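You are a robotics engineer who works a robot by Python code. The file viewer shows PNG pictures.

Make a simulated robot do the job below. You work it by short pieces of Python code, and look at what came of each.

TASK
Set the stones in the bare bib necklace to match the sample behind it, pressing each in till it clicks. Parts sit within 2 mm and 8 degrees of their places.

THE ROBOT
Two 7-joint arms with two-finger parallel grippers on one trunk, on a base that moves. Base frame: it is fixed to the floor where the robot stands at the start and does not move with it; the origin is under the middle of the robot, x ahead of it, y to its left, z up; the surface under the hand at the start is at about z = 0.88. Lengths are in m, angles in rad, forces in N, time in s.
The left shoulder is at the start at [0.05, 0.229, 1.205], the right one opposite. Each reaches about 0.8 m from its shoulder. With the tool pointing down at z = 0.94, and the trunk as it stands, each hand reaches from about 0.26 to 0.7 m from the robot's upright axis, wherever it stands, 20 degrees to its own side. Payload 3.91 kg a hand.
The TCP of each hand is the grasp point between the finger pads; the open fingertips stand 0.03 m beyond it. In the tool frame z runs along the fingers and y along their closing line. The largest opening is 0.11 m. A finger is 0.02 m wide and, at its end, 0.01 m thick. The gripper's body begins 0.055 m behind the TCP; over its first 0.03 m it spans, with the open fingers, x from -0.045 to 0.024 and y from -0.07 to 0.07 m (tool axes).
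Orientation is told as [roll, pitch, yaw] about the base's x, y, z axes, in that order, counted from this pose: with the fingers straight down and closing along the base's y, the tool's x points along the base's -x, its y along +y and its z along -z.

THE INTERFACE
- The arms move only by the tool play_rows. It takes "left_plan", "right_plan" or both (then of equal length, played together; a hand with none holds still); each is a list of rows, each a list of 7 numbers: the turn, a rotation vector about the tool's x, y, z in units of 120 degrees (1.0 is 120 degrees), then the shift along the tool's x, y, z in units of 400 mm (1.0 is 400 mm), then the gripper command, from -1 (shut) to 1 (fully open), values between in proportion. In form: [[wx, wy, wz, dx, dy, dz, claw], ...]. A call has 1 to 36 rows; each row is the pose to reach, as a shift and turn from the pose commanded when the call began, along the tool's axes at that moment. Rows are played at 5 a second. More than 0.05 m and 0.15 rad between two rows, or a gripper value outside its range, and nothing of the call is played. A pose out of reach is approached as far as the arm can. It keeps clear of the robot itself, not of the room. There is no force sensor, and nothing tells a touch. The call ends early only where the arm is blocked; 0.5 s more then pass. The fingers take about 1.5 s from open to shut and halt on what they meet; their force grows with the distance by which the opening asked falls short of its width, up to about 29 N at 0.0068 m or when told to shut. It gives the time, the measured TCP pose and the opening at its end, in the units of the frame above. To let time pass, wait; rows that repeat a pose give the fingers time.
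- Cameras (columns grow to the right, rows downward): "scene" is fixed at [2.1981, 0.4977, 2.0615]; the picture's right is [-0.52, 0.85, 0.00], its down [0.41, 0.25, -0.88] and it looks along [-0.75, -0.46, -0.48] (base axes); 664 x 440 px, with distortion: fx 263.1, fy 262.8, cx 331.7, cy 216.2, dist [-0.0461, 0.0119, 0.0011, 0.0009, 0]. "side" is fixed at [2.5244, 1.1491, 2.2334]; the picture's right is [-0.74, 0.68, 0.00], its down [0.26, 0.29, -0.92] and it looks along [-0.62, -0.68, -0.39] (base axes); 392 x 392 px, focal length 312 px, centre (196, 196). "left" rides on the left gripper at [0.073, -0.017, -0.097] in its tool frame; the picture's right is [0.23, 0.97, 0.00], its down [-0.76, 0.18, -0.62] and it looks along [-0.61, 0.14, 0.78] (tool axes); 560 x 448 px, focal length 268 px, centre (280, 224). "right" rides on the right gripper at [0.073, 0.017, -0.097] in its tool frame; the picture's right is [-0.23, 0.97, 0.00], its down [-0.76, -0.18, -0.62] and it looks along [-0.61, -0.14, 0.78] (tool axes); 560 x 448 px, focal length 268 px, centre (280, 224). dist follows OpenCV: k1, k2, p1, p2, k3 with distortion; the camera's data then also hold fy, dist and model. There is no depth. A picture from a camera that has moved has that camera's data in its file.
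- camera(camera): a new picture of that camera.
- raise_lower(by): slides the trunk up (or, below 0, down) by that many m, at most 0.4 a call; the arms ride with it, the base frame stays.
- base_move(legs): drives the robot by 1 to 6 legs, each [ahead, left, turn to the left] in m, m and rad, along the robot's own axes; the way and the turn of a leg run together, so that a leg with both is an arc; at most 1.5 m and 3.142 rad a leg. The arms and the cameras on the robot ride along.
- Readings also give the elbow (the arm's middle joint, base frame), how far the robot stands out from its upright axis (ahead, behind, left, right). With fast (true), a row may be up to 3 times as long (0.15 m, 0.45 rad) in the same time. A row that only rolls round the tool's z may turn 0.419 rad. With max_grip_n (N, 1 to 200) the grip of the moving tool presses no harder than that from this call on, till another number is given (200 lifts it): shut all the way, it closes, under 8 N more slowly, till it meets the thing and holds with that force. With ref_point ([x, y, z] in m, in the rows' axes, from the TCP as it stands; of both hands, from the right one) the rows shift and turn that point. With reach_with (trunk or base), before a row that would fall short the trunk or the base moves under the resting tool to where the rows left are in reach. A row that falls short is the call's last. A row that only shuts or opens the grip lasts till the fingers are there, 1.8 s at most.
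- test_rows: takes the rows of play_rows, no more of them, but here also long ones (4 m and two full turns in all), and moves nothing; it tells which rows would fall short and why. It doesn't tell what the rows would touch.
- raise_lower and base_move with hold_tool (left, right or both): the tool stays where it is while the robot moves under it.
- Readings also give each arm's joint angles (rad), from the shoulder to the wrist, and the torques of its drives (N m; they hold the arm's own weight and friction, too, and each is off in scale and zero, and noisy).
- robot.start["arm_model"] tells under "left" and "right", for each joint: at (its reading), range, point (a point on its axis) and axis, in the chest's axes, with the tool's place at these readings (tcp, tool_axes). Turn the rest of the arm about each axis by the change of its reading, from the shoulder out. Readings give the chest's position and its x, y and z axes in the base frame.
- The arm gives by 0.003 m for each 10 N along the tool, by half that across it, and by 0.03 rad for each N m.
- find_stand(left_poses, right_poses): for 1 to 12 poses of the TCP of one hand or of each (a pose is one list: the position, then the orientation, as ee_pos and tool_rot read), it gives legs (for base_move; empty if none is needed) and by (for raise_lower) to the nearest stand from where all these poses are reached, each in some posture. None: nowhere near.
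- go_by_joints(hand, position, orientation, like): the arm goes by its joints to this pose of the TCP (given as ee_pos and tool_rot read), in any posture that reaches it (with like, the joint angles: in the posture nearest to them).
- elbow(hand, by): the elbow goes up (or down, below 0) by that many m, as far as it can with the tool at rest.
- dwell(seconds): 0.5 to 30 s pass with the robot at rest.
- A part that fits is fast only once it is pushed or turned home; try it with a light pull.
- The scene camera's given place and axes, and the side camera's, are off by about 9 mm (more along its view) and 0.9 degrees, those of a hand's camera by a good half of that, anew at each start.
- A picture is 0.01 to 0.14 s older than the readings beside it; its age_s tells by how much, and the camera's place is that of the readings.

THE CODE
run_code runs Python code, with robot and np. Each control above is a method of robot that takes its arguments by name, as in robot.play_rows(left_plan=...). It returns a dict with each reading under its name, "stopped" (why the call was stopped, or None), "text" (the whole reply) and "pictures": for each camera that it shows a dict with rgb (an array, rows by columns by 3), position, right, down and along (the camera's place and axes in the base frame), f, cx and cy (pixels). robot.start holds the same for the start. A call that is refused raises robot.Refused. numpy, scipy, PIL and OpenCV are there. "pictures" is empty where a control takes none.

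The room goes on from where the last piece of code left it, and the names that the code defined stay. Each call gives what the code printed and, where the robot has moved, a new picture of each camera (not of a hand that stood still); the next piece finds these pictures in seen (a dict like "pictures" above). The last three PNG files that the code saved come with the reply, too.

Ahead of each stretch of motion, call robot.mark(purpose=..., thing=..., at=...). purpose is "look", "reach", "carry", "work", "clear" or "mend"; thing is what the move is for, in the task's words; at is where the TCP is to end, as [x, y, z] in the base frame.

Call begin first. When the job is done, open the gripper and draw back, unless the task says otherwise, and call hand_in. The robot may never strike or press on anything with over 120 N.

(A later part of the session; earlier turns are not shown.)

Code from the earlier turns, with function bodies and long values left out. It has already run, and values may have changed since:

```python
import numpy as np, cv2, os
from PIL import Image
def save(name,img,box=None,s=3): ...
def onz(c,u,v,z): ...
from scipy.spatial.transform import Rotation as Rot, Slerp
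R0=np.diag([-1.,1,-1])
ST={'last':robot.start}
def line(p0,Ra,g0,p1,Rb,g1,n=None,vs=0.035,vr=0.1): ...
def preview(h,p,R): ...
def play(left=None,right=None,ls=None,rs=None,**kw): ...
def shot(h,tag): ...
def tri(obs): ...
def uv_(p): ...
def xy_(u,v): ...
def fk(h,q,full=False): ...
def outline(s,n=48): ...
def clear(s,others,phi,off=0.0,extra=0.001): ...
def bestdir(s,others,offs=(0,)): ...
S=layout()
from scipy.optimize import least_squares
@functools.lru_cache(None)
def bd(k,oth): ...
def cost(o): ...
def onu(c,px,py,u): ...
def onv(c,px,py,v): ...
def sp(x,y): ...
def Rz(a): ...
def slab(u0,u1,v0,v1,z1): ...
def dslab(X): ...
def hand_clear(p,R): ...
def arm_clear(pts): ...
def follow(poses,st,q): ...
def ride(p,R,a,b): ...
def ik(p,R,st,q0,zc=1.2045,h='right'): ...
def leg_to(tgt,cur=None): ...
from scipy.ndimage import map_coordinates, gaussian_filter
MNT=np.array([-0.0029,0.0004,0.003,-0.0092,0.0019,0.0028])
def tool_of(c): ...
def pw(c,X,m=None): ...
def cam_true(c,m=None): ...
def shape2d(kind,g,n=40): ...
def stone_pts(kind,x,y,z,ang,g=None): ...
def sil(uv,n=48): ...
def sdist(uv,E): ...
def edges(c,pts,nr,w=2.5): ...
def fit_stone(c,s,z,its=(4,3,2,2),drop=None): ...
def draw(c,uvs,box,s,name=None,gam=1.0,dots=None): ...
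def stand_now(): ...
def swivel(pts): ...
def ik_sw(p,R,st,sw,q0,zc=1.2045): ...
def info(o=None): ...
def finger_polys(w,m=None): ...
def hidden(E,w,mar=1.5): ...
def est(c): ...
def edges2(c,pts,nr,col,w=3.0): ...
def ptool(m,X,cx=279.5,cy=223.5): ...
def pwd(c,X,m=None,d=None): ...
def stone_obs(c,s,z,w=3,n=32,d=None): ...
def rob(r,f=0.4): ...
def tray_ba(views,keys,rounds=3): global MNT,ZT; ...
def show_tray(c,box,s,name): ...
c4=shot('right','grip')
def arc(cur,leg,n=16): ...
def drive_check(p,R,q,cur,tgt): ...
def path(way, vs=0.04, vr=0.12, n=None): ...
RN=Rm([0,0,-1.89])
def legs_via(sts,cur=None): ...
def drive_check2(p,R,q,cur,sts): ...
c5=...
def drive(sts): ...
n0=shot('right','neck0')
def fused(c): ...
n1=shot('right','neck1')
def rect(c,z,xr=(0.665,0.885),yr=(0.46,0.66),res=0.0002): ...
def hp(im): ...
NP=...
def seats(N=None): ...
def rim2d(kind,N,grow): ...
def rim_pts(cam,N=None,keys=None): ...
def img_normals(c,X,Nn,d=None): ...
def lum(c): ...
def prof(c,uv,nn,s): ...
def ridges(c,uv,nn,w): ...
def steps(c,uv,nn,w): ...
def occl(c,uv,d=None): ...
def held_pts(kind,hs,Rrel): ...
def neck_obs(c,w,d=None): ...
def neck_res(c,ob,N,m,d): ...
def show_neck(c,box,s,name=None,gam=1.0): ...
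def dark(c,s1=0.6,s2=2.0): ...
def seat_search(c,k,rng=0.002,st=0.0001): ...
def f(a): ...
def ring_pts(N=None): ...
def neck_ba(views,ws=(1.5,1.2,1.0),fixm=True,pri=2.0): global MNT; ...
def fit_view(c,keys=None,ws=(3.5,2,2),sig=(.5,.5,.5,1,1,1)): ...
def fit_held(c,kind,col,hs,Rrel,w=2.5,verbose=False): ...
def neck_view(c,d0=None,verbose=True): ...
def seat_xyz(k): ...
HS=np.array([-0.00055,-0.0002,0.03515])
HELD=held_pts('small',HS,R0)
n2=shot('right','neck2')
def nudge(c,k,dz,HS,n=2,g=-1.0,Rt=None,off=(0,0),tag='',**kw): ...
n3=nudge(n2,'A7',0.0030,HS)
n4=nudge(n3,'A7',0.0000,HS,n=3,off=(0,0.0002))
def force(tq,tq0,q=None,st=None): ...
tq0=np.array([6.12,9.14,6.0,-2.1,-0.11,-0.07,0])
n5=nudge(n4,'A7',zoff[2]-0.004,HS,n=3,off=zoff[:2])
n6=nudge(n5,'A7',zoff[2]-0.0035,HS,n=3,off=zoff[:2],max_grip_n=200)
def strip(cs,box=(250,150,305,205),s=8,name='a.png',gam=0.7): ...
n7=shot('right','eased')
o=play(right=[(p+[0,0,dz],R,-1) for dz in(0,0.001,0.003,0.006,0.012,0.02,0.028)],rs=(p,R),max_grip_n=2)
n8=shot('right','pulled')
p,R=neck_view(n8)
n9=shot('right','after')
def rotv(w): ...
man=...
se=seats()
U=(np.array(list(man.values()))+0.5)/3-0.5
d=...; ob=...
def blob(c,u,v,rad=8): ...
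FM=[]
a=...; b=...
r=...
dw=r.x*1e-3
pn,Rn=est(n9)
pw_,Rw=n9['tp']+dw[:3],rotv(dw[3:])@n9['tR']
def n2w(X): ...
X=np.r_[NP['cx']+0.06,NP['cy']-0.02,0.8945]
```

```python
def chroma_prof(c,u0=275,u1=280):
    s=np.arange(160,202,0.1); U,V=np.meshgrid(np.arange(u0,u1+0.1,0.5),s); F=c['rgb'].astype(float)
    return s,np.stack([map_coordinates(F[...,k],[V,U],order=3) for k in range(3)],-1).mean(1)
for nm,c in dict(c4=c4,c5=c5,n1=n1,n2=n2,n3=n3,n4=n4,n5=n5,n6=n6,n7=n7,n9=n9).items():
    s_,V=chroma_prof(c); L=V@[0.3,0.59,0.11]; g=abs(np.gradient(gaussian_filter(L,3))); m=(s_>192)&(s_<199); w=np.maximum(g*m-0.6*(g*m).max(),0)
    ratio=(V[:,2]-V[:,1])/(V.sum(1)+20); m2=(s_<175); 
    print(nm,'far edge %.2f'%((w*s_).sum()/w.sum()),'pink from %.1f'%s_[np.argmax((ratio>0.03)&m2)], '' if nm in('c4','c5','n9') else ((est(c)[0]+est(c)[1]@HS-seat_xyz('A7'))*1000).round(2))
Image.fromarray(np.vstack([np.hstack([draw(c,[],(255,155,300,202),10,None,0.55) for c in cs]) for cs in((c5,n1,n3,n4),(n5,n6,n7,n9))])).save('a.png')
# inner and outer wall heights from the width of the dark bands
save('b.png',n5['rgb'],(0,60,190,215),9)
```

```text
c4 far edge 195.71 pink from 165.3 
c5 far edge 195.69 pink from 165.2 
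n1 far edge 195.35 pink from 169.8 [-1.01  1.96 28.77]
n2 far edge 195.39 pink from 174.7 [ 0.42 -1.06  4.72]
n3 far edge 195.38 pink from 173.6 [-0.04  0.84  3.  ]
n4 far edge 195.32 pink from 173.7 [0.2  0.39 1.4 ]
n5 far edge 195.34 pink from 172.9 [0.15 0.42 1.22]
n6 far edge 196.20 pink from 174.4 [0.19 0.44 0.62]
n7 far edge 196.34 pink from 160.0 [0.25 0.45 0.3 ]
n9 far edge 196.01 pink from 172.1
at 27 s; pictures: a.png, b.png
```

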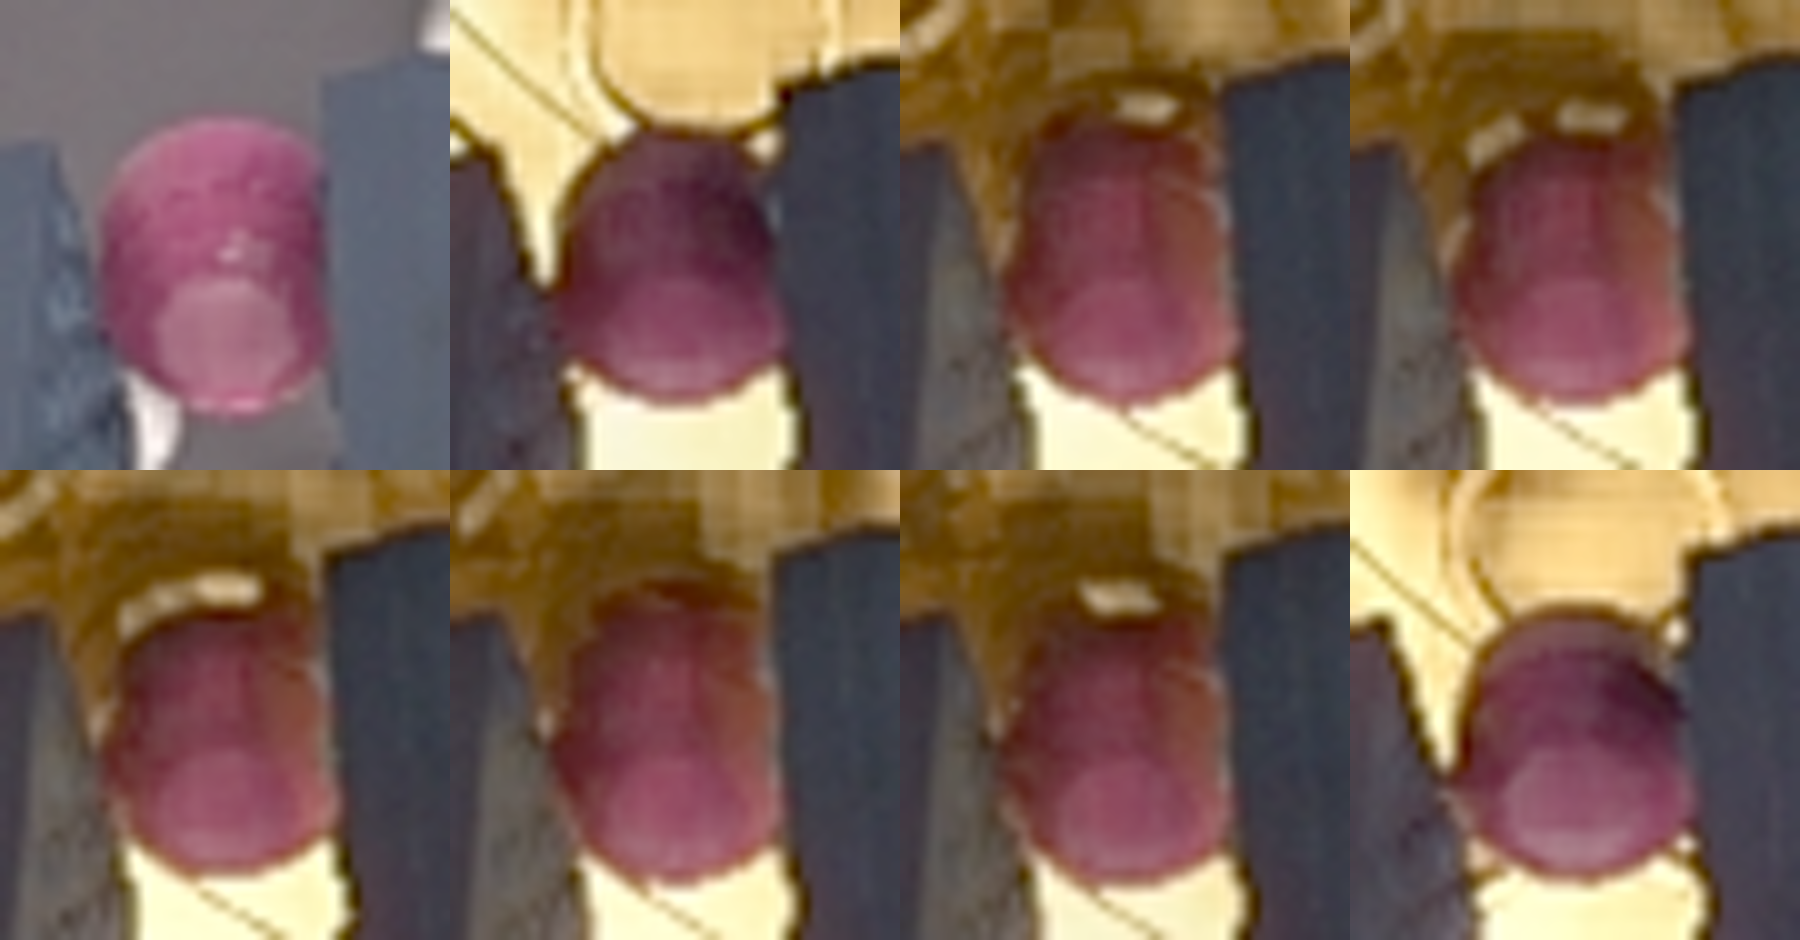

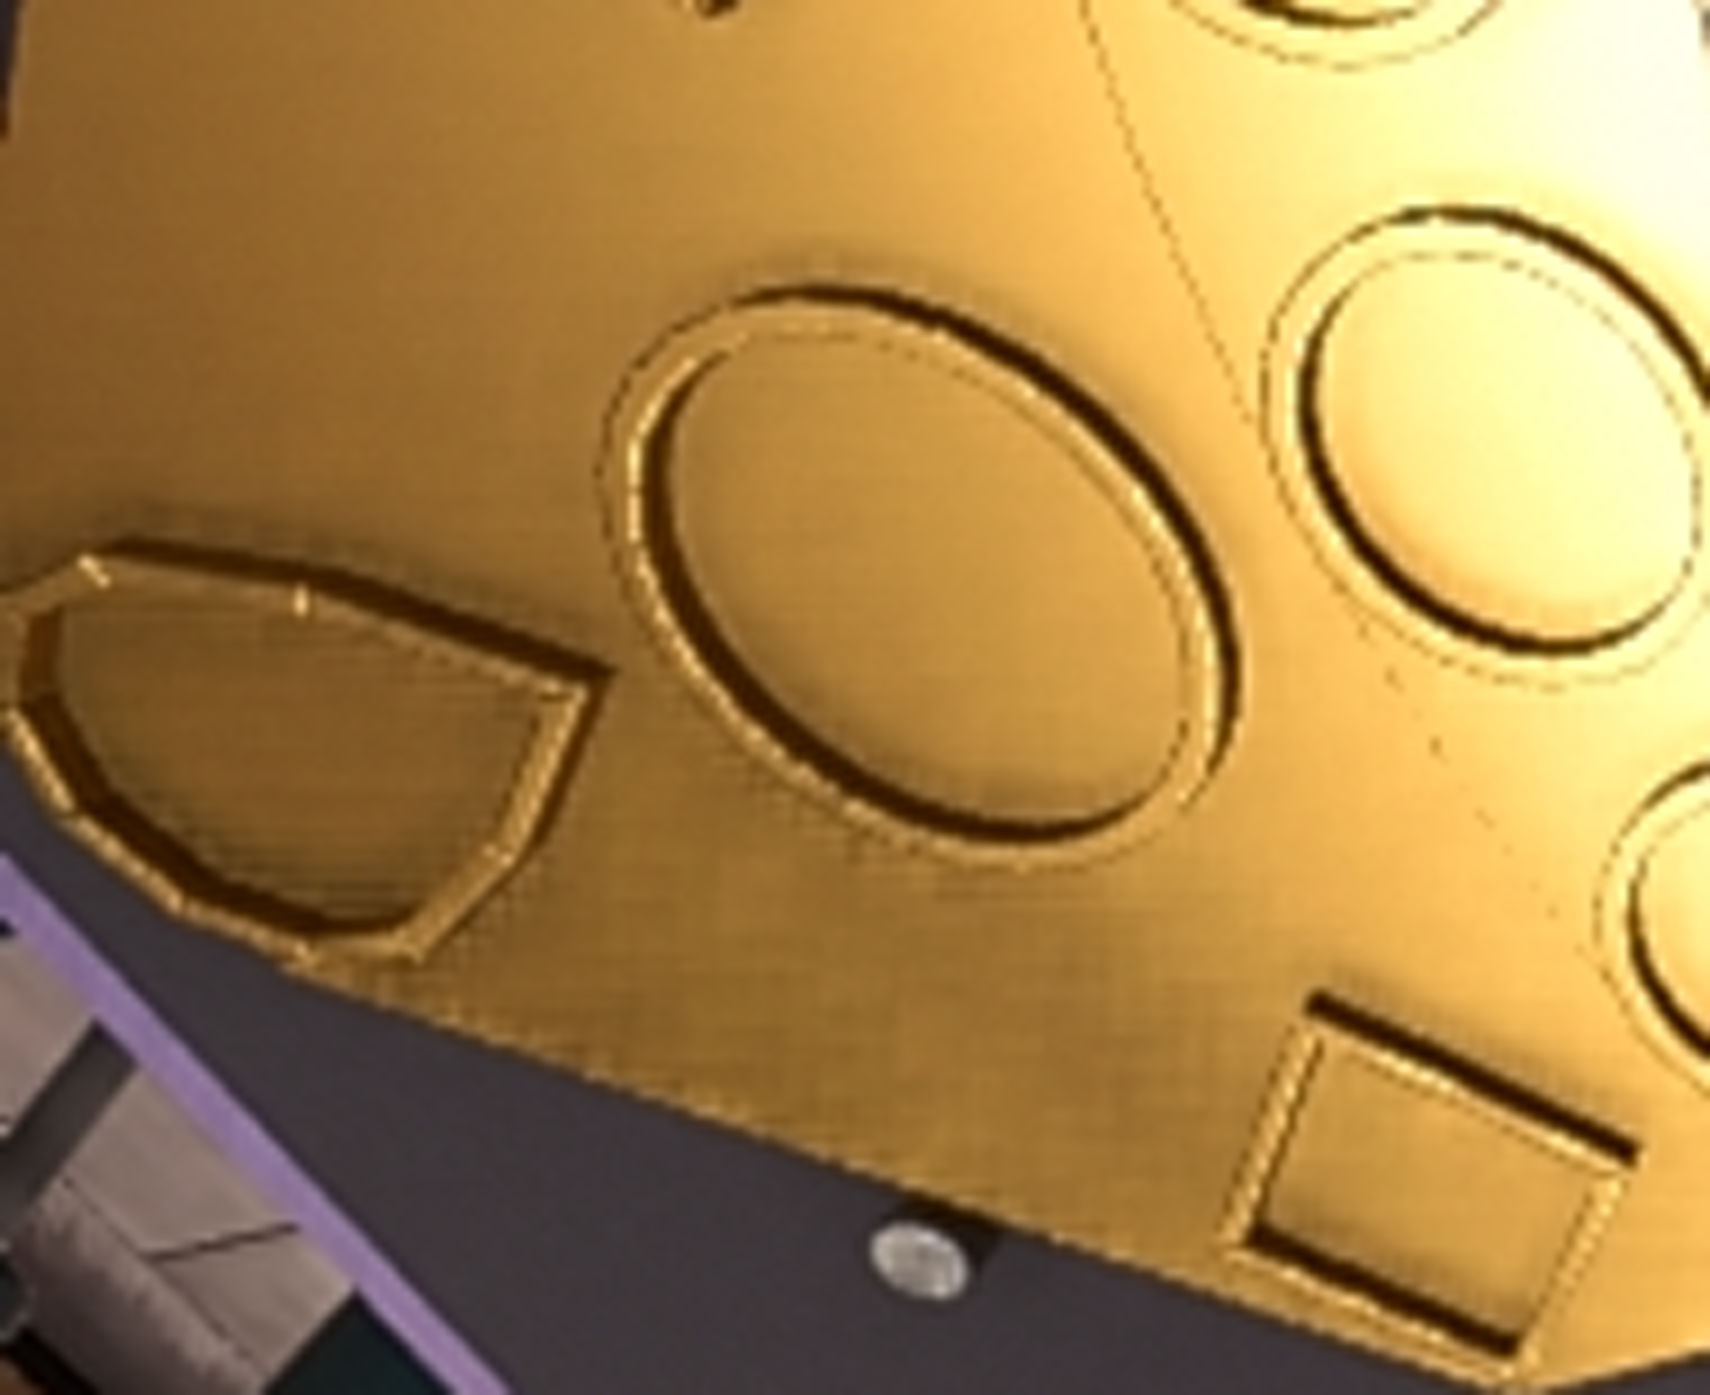

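```python
n9w=dict(n9); n9w['d']=dw
xr,yr=(0.67,0.78),(0.49,0.61)
def gridded(im,xr,yr,res,step=0.01):
    im=np.ascontiguousarray(im)
    for x in np.arange(np.ceil(xr[0]/step)*step,xr[1],step):
        r=int(round((xr[1]-x)/res)); cv2.putText(im,'%.2f'%x,(2,r+4),0,0.4,(0,255,0),1)
        for y in np.arange(np.ceil(yr[0]/step)*step,yr[1],step): cv2.drawMarker(im,(int(round((yr[1]-y)/res)),r),(0,255,0),cv2.MARKER_CROSS,5,1)
    for y in np.arange(np.ceil(yr[0]/step)*step,yr[1],step): cv2.putText(im,'%.2f'%y,(int(round((yr[1]-y)/res))-14,12),0,0.4,(0,255,0),1)
    return im
Image.fromarray(np.hstack([gridded(rect(n1,0.8945,xr,yr,0.00014),xr,yr,0.00014),gridded(rect(n9w,0.8991,xr,yr,0.00014),xr,yr,0.00014)])).save('a.png')
print(est(n9w)[0])
```

```text
[0.7871445  0.52821271 0.9566608 ]
at 27 s; pictures: a.png
```

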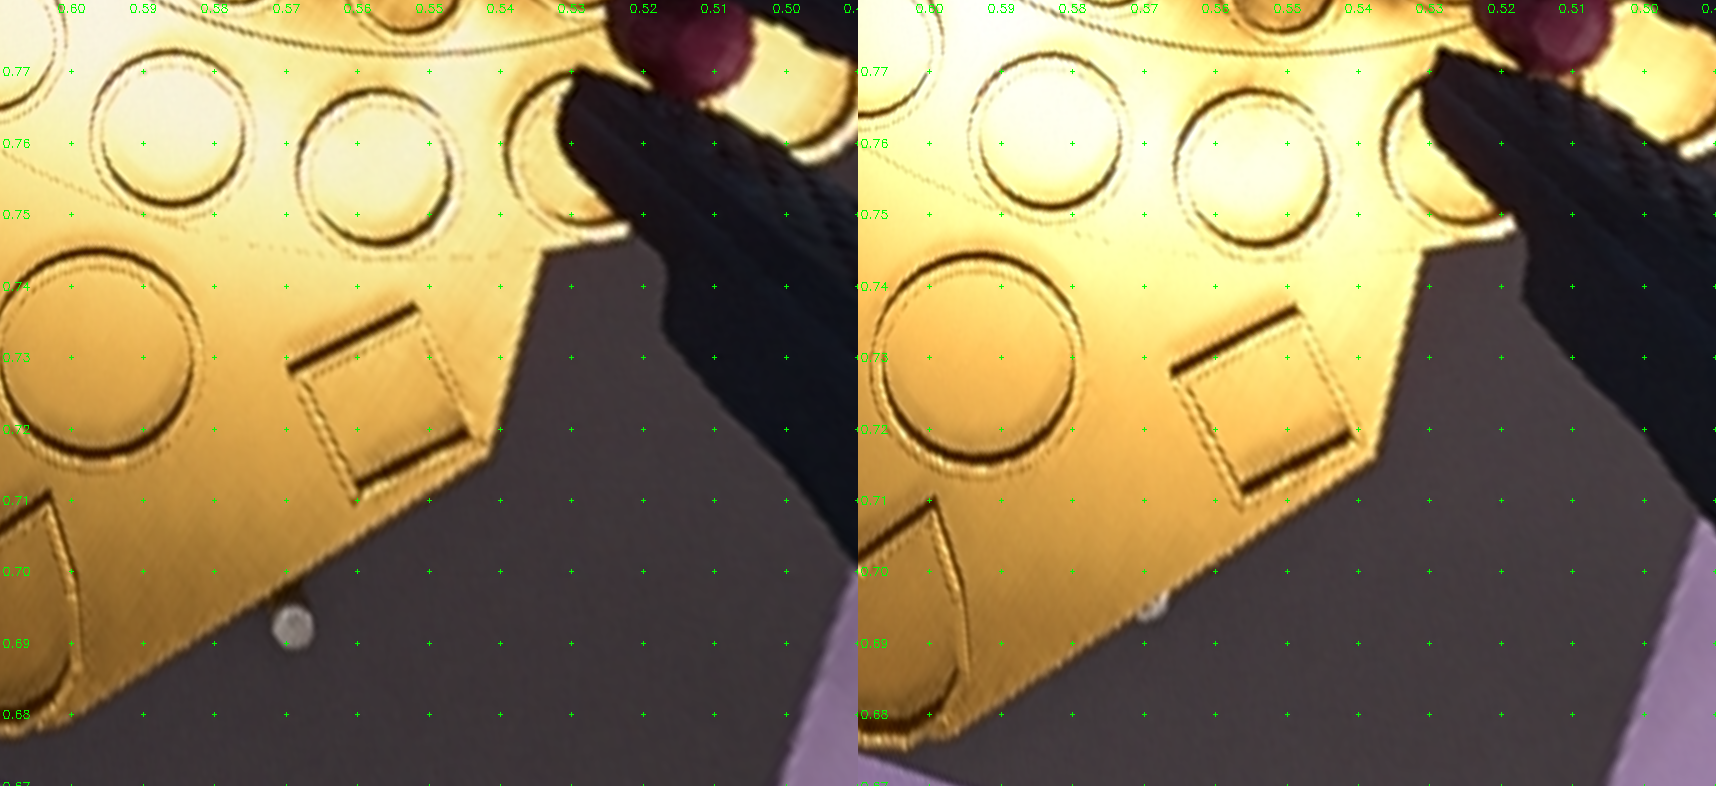

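```python
p,R=est(n9w); cur=stand_now(); q=np.array(ST['last']['right_joint angles'])
nrm=np.array([0.22,0.975,0]); pc=np.array([0.7235,0.5287,0.930]); a0=pc-0.0045*nrm; a1=pc+0.0032*nrm; hv=np.array([0.7872,0.5296,0.944])
L=path([(p,R,-1),(a0+[0,0,0.016],RN,-1)],vs=0.025)+line(a0+[0,0,0.016],RN,-1,a0,RN,-1,n=3)+line(a0,RN,-1,a1,RN,-1,n=5)+[(a1,RN,-1)]+line(a1,RN,-1,a1+[0,0,0.014],RN,-1,n=2)+path([(a1+[0,0,0.014],RN,-1),(hv,RN,-1)],vs=0.025)
print(len(L),follow(L,cur,q)[1:4])
robot.mark(purpose='mend',thing='bib necklace',at=[float(x) for x in hv])
o=play(right=L,rs=(p,R),max_grip_n=20); info()
n10=shot('right','mended'); n10['w']=o['right_grip_width']; n10['held']=HELD; n10['set']=[]
Image.fromarray(draw(n10,[],(0,0,560,290),3,None,0.7)).save('a.png')
Image.fromarray(np.hstack([gridded(rect(n1,0.8945,xr,yr,0.00014),xr,yr,0.00014),gridded(rect(n10,0.8945,xr,yr,0.00014),xr,yr,0.00014)])).save('b.png')
```

```text
18 (np.float64(0.00018562855206292952), np.float64(0.025248015662951196), np.float64(0.08117670691243896))
t 31.1 tcp [0.7876, 0.5315, 0.9453] rot [0.003, -0.002, -1.895] w 0.0126 q [-0.258, 2.035, -0.391, 1.827, -1.201, 0.855, -0.223] elb [0.6506, 0.3431, 1.3277] sw 45 st [0.179 0.564 0.941] zc 1.2036
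at 31 s; pictures: scene, right, side, a.png, b.png
```

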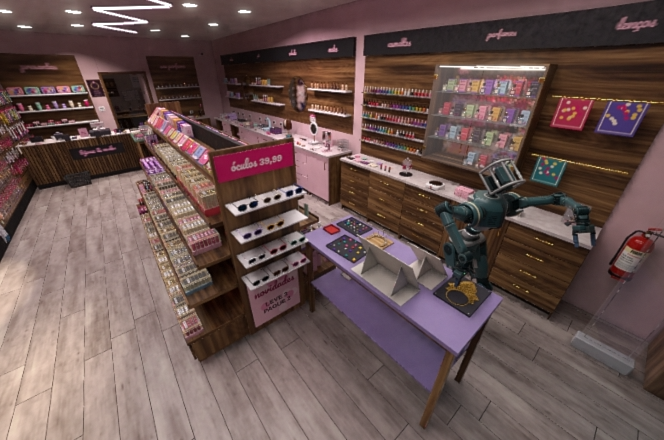

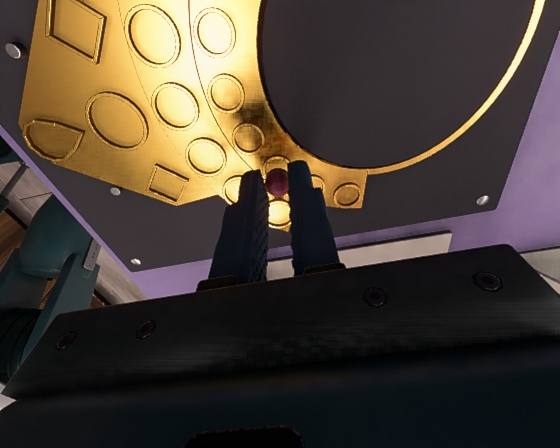

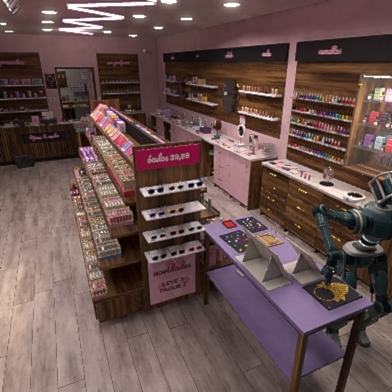

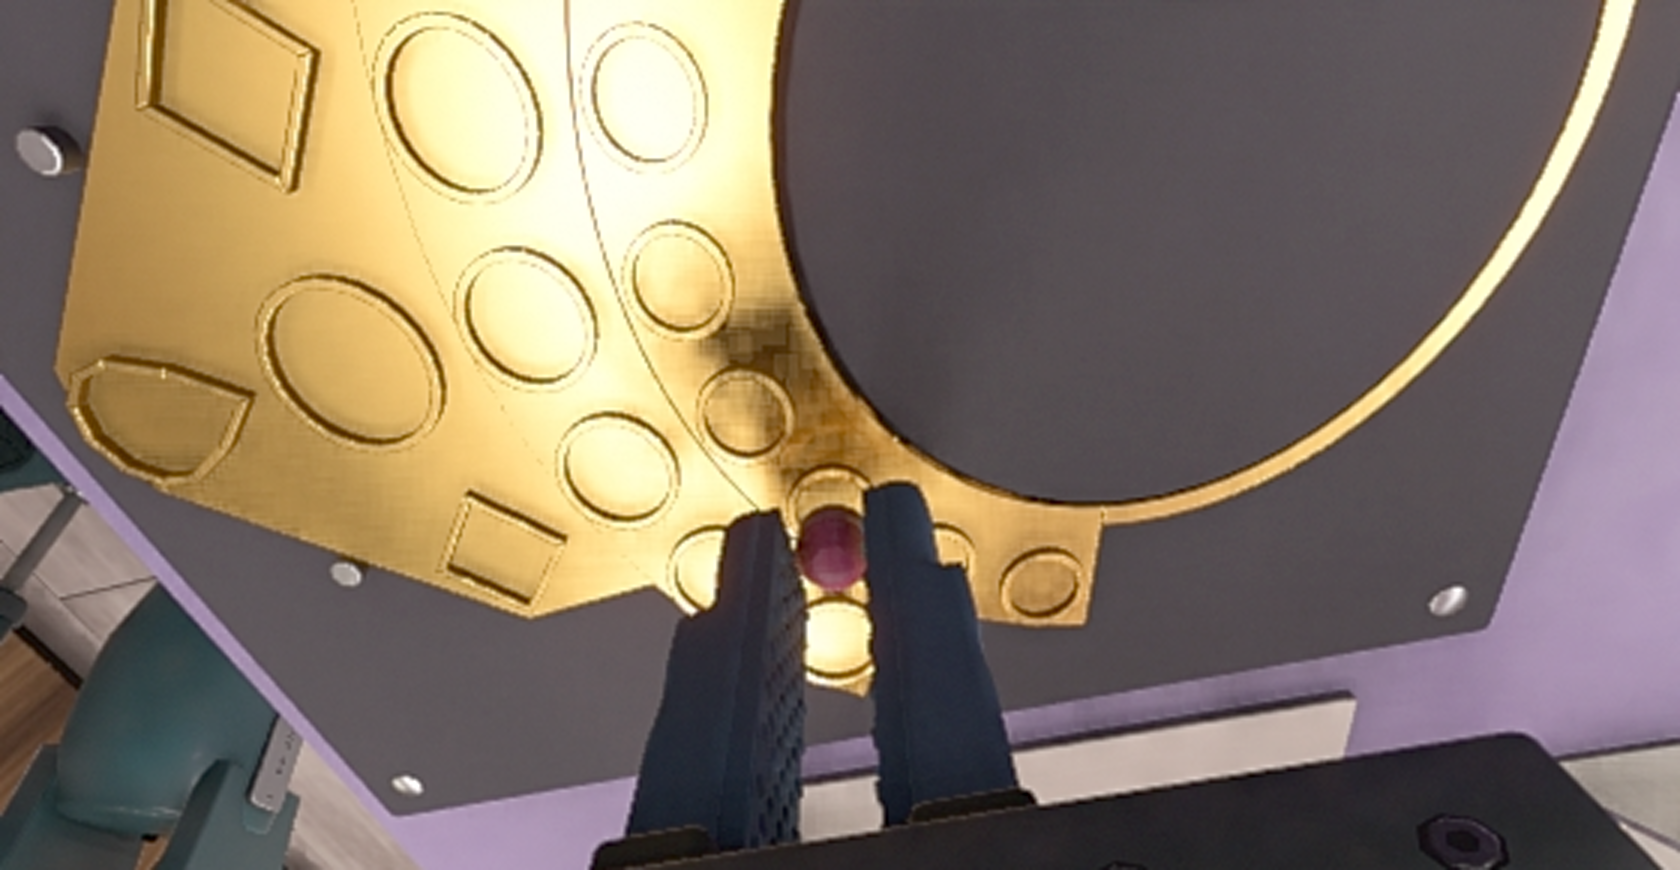

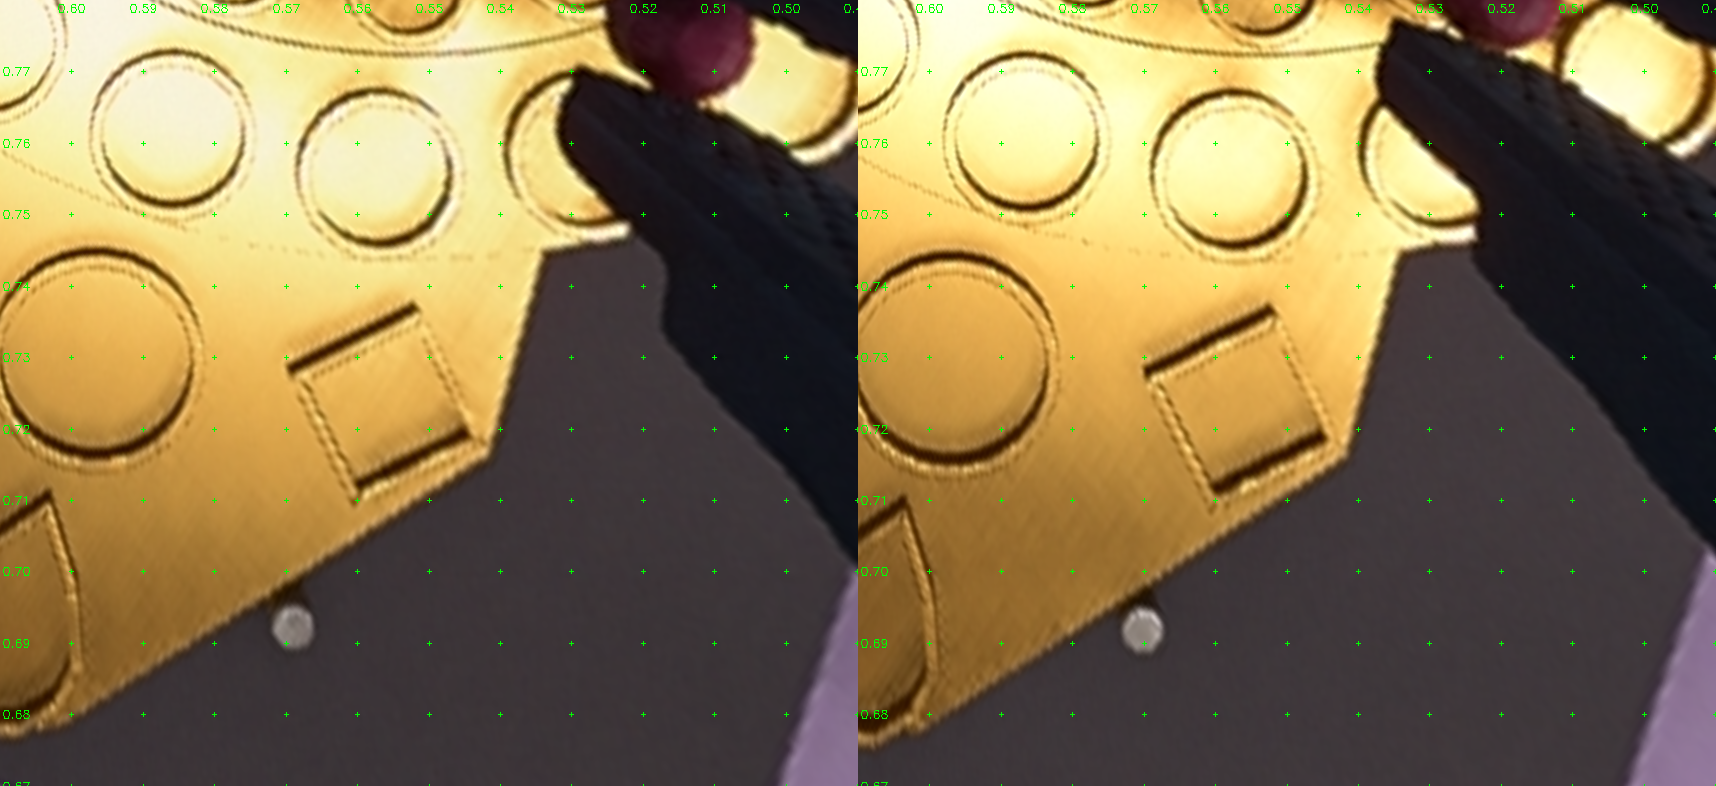

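```python
HS=np.array([-0.00055,-0.0002,0.03445]); HELD=held_pts('small',HS,R0); n10['held']=HELD
p,R=neck_view(n10); print(((p+R@HS-seat_xyz('A7'))*1000).round(2))
robot.mark(purpose='carry',thing='small pink stone',at=[0.7872,0.5296,0.9300])
n11=nudge(n10,'A7',0.0048,HS,n=3,off=(0.00015,0.0003),Rt=RN); tq0=np.array(ST['last']['right_joint torques'])
```

```text
view fit n 739 81 rms 0.21 d [-0.27 -0.61 -0.37 -3.06 -2.13 -5.05] sd [0.06 0.06 0.06]
[ 1.07  1.73 15.88]
view fit n 712 79 rms 0.21 d [ 0.73 -0.14 -1.51 -1.87 -2.39 -2.8 ] sd [0.05 0.05 0.06]
t 32.2 w 0.0126 cmd [ -0.85  -1.61 -11.08] got [ -0.94  -1.83 -11.33] drot [ 8.4  1.5 12.3] | stone-seat [0.09 0.19 4.54] tq [5.8, 8.58, 6.01, -3.16, -0.14, 0.14, 0.03]
at 32 s; pictures: scene, right, side
```

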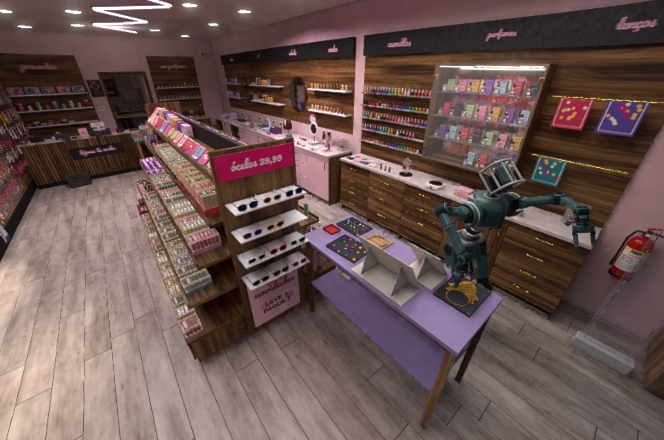

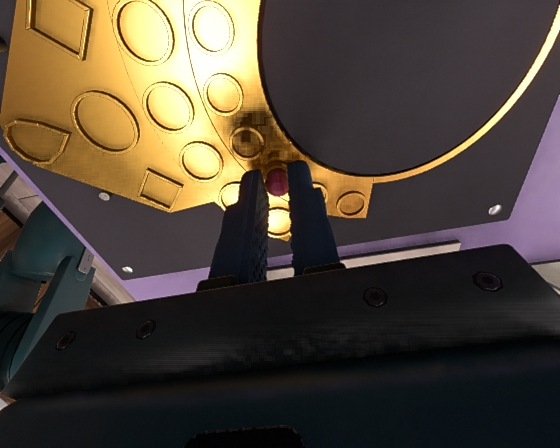

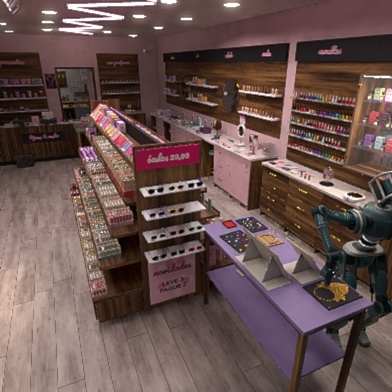

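```python
def neck_view(c,d0=None,verbose=True,sig=(2,2,2,5,5,10)):
    d=np.zeros(6) if d0 is None else np.array(d0); sig=np.array(sig,float)
    cam=cam_true(c)['position']; X,_=rim_pts(cam,None,[k for k in S if k not in c.get('set',())])
    if len(X):
        X=X[~occl(c,pwd(c,X,None,d),d)&((X-cam)@c['along']>0.03)]
    if len(X)>60:
        Dk=np.clip(dark(c),-0.1,0.15); g=np.arange(-0.0024,0.00241,0.0002); best=(-9,None)
        for dz in(-0.0016,-0.0008,0,0.0008,0.0016):
            G=np.stack(np.meshgrid(g,g,[dz],indexing='ij'),-1).reshape(-1,3); uv=pwd(c,X[None,::2]-G[:,None],None,d)
            sc=map_coordinates(Dk,[uv[...,1],uv[...,0]],order=1).mean(1); i=sc.argmax()
            if sc[i]>best[0]: best=(sc[i],G[i])
        d[:3]+=best[1]
    for w in(2.5,1.5,1.2,1.0,1.0):
        ob=neck_obs(c,w,d)
        r=least_squares(lambda a:np.r_[rob(neck_res(c,ob,NP,MNT,a*1e-3)/0.6),a/sig],d*1e3); d=r.x*1e-3
    c['d']=d; sd=np.sqrt(np.diag(np.linalg.inv(r.jac.T@r.jac)))
    if verbose: print('  view n',0 if ob[1] is None else len(ob[1][1]),len(ob[2][0]),'rms %.2f'%(np.sqrt(np.mean(r.fun**2))*0.6),'d',(d*1e3).round(1),'sd',sd[:3].round(2))
    return est(c)
p,R=neck_view(n11); print(((p+R@HS-seat_xyz('A7'))*1000).round(2))
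n12=nudge(n11,'A7',0.0010,HS,n=3,off=(0.00012,0.00025)); print(force(ST['last']['right_joint torques'],tq0).round(1))
strip([n11,n12,n4,n5])
```

```text
view n 710 79 rms 0.20 d [ 0.7 -0.1 -1.5 -2.1 -2.8 -3.1] sd [0.05 0.06 0.06]
[0.06 0.19 4.53]
  view n 714 75 rms 0.21 d [-0.2  1.6 -0.8 -3.2 -0.7 -4. ] sd [0.05 0.06 0.06]
t 33.0 w 0.0126 cmd [ 0.06  0.06 -3.53] got [ 0.09  0.32 -2.92] drot [ 3.4 -0.1 -1.8] | stone-seat [0.15 0.63 1.61] tq [5.4, 8.7, 5.63, -3.26, -0.22, 0.25, -0.02]
[-0.1  1.   0.2]
at 33 s; pictures: scene, side, a.png
```

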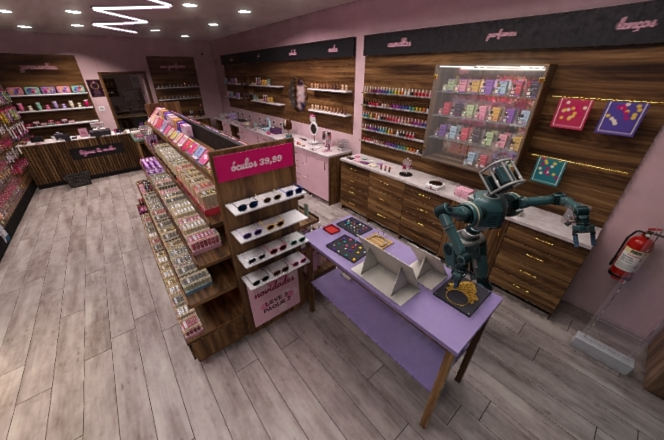

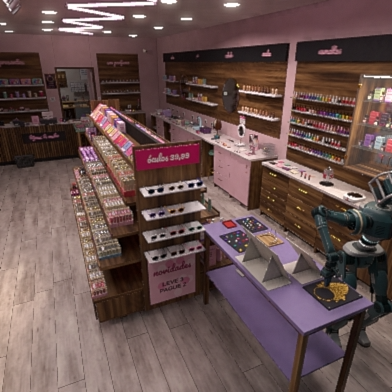

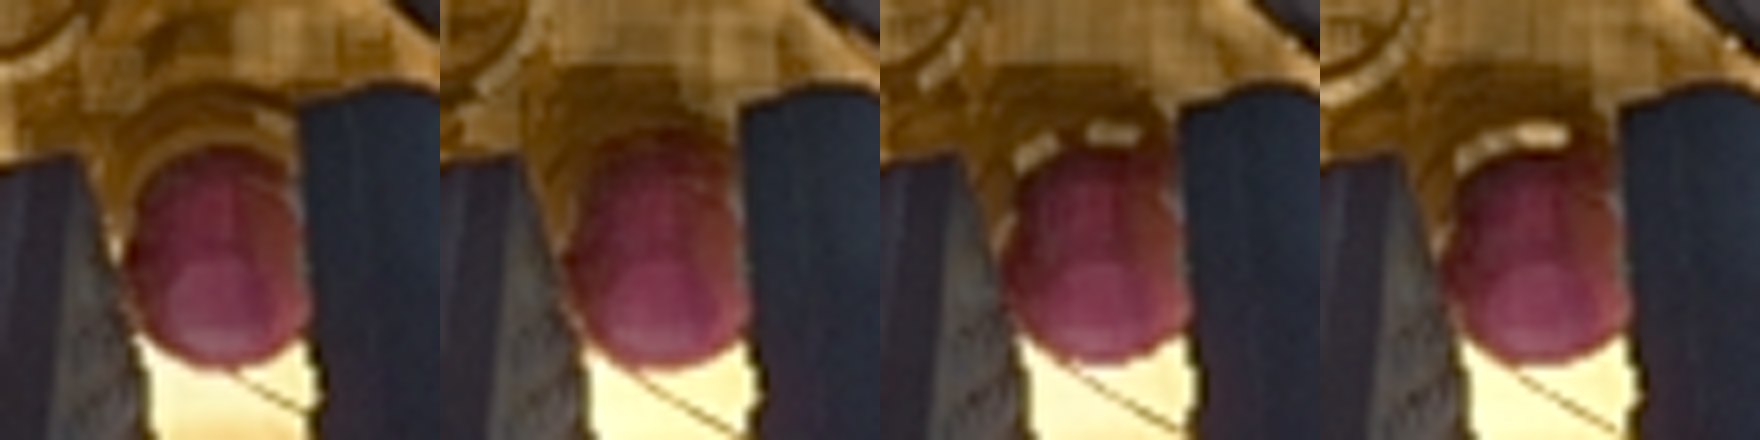

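```python
robot.mark(purpose='work',thing='small pink stone',at=[0.7872,0.5296,0.9296])
p,R=est(n12); zoff=((p+R@HS-seat_xyz('A7')))
n13=nudge(n12,'A7',zoff[2]-0.007,HS,n=4,off=zoff[:2]-[0,0.0002],max_grip_n=200); print(force(ST['last']['right_joint torques'],tq0).round(1))
p,R=est(n13); z13=(p+R@HS-seat_xyz('A7'))[2]; up=(z13-(zoff[2]-0.007))+0.002; print(up)
n14=nudge(n13,'A7',z13+up,HS,n=4,off=(p+R@HS-seat_xyz('A7'))[:2]); print(force(ST['last']['right_joint torques'],tq0).round(1))
def far_edge(c):
    s_,V=chroma_prof(c); L=V@[0.3,0.59,0.11]; g=abs(np.gradient(gaussian_filter(L,3))); m=(s_>192)&(s_<201); w=np.maximum(g*m-0.6*(g*m).max(),0); return round((w*s_).sum()/w.sum(),2)
print([far_edge(c) for c in(n11,n12,n13,n14)],[tool_of(c)[0].round(4) for c in(n12,n13,n14)])
Image.fromarray(np.vstack([draw(c,[],(0,130,560,280),3,None,0.7) for c in(n13,n14)])).save('a.png')
```

```text
view n 703 77 rms 0.21 d [-0.8  0.7 -0.7 -3.8 -1.1 -6. ] sd [0.05 0.06 0.06]
t 34.0 w 0.0125 cmd [ 0.  -0.2 -7. ] got [-0.12  0.24 -0.36] drot [-10.   -5.3   1. ] | stone-seat [0.21 0.52 1.25] tq [1.88, 4.5, 2.94, -0.28, 0.07, -0.37, -0.06]
[ 2.8 -1.4 13.6]
0.00864310486779784
  view n 690 76 rms 0.21 d [ 0.4  1.3 -0.4 -3.4 -3.7 -4.4] sd [0.05 0.06 0.06]
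t 35.3 w 0.0125 cmd [0.   0.   8.64] got [-0.54 -0.61  1.8 ] drot [1.7 5.2 0.4] | stone-seat [-0.51 -0.03  3.05] tq [5.53, 8.64, 5.87, -3.0, -0.02, 0.29, -0.11]
[ 0.6  0.5 -0.3]
[np.float64(195.98), np.float64(195.76), np.float64(196.3), np.float64(196.61)] [array([0.7874, 0.5284, 0.9313]), array([0.7879, 0.5295, 0.9309]), array([0.7862, 0.5283, 0.9323])]
at 35 s; pictures: scene, side, a.png
```

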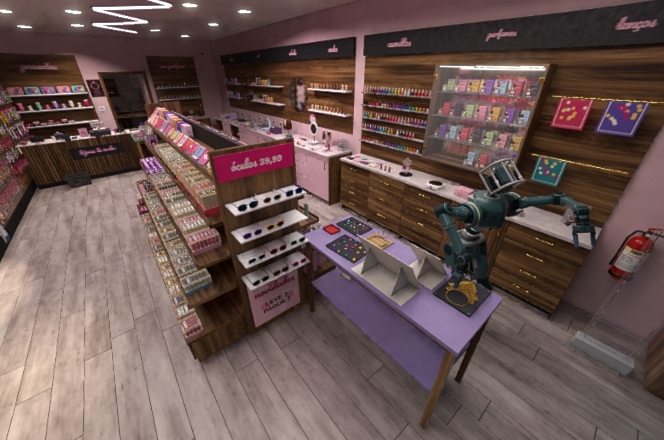

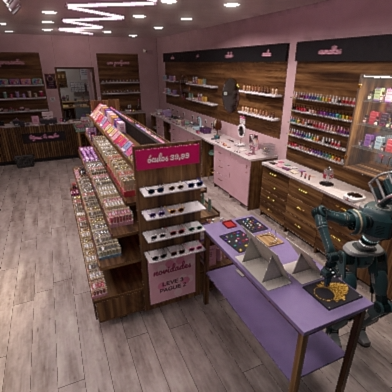

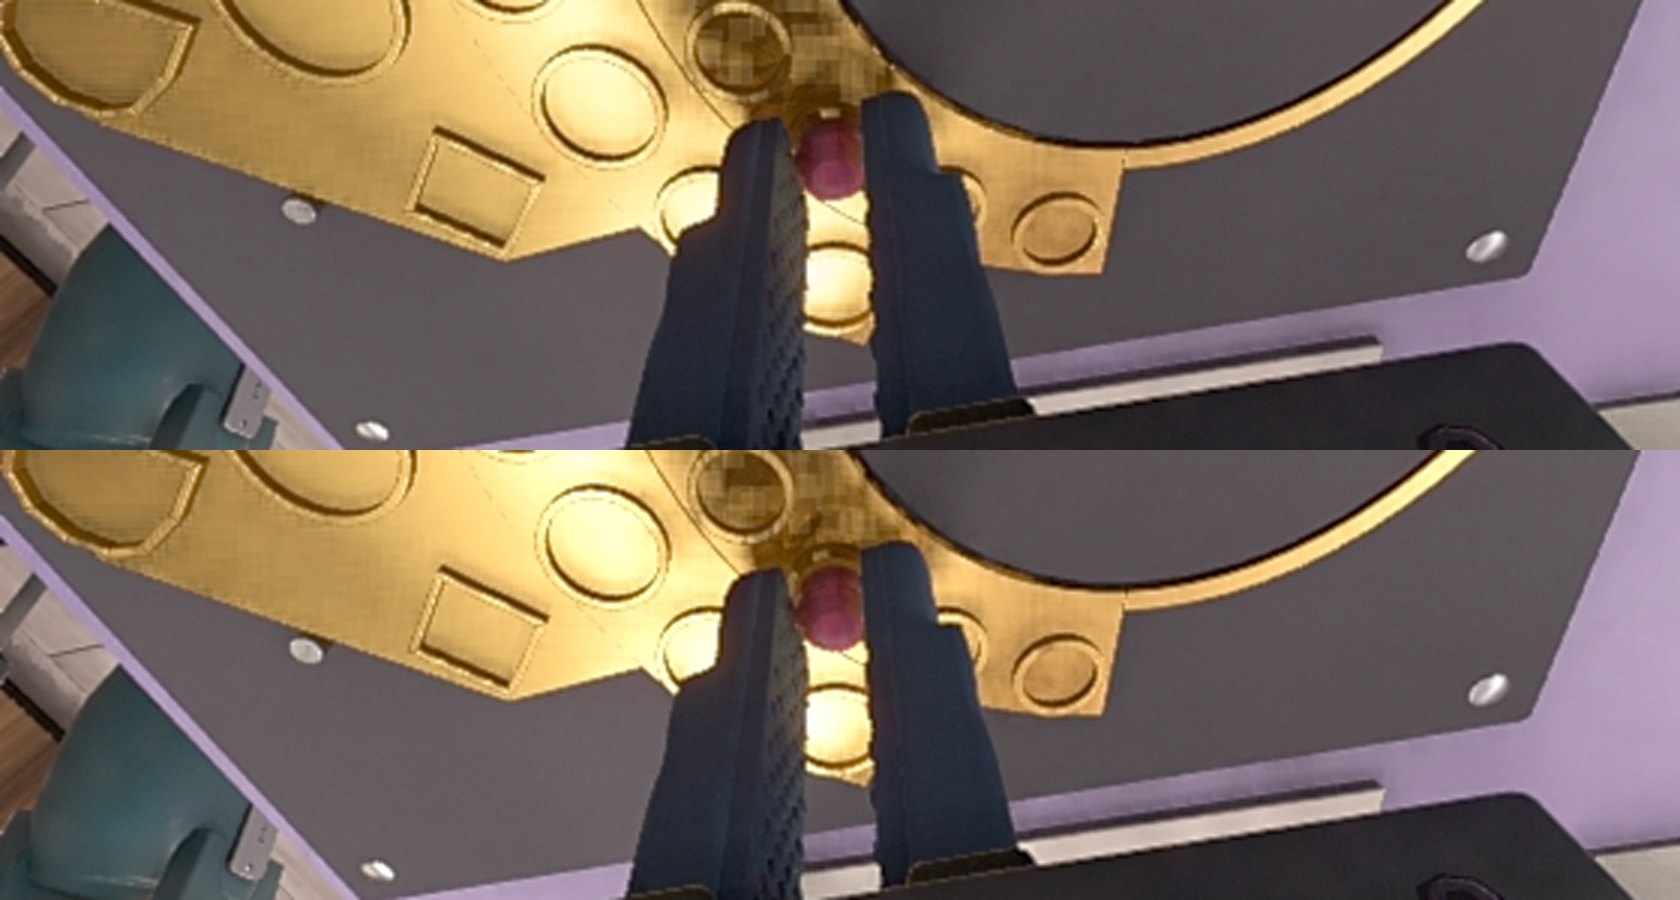

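```python
HS=np.array([-0.00055,-0.0002,0.0338]); HELD=held_pts('small',HS,R0); n14['held']=HELD
robot.mark(purpose='mend',thing='small pink stone',at=[0.7872,0.5296,0.9296])
p,R=est(n14); base=seat_xyz('A7')+[0.00015,0.0003,0]-RN@HS
L=[(p+[0,0,0.004],R,-1),(base+[0,0,0.012],RN,-1),(base+[0,0,0.009],RN,-1),(base+[0,0,0.0055],RN,-1),(base+[0,0,0.005],RN,-1)]
o=play(right=L,rs=(p,R)); tq0=np.array(o['right_joint torques'])
n15=shot('right','clear'); n15['w']=o['right_grip_width']; n15['held']=HELD; p,R=neck_view(n15); print(((p+R@HS-seat_xyz('A7'))*1000).round(2),far_edge(n15))
strip([n2,n11,n15],s=10,gam=0.55)
```

```text
view n 708 76 rms 0.20 d [-1.2  0.2 -0.6 -4.4 -2.1 -3. ] sd [0.05 0.06 0.06]
[-0.1   0.06  4.44] 196.75
at 37 s; pictures: scene, side, a.png
```

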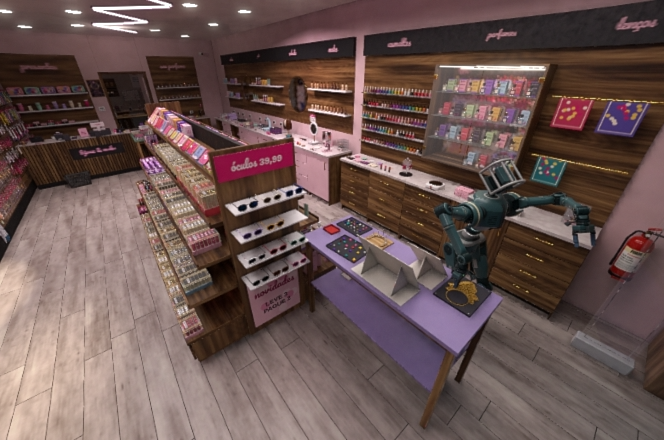

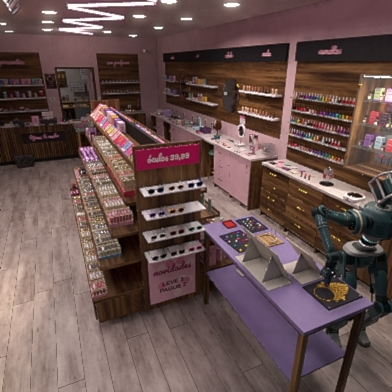

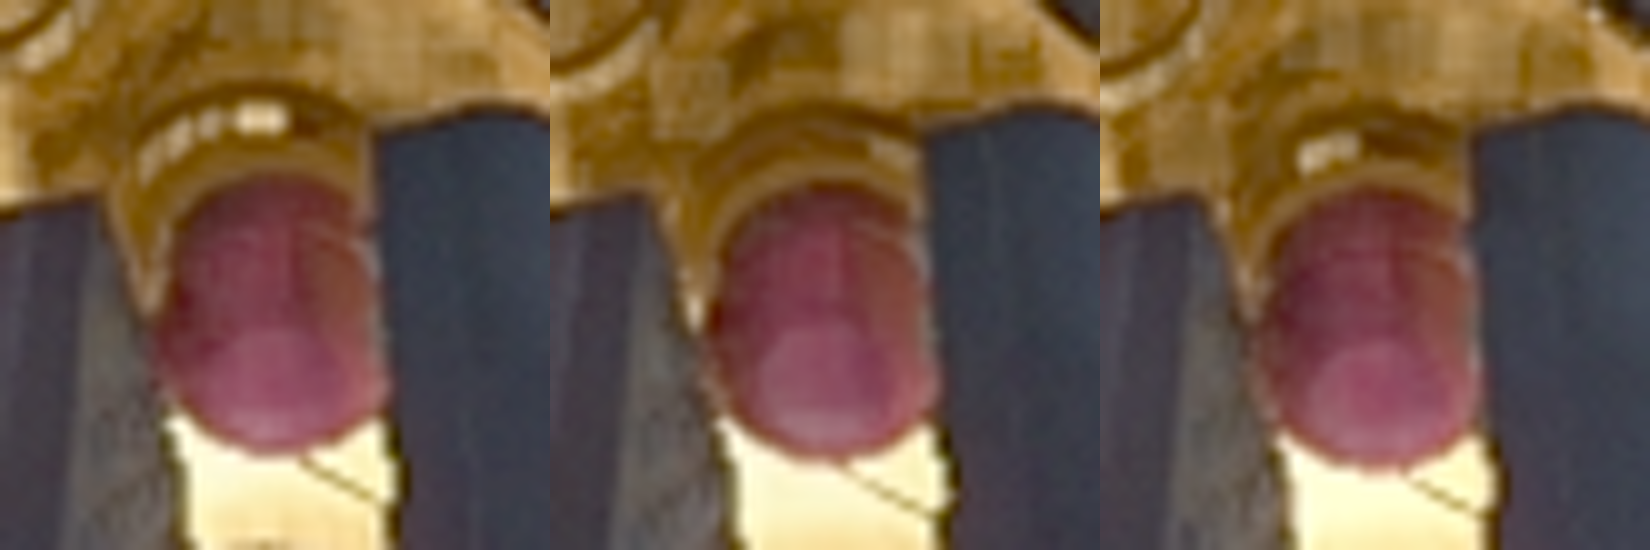

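```python
robot.mark(purpose='work',thing='small pink stone',at=[0.7872,0.5296,0.9290])
p,R=est(n15); base=seat_xyz('A7')+[0.0,0.00015,0]-R@HS
o=play(right=[(base+[0,0,z],R,-1) for z in(0.003,0.001,-0.002,-0.005,-0.008,-0.008)],rs=(p,R)); print(force(o['right_joint torques'],tq0).round(1))
n16=shot('right','press3'); n16['w']=o['right_grip_width']; n16['held']=HELD; p,R=neck_view(n16); print(((p+R@HS-seat_xyz('A7'))*1000).round(2),far_edge(n16))
strip([n5,n13,n15,n16],s=8,gam=0.55)
```

```text
[ 1.2 -2.5 15.2]
  view n 718 76 rms 0.22 d [ 0.5  0.1 -1.3 -1.6 -2.1 -4.6] sd [0.05 0.06 0.06]
[0.26 0.52 1.43] 196.6
at 38 s; pictures: scene, right, side, a.png
```

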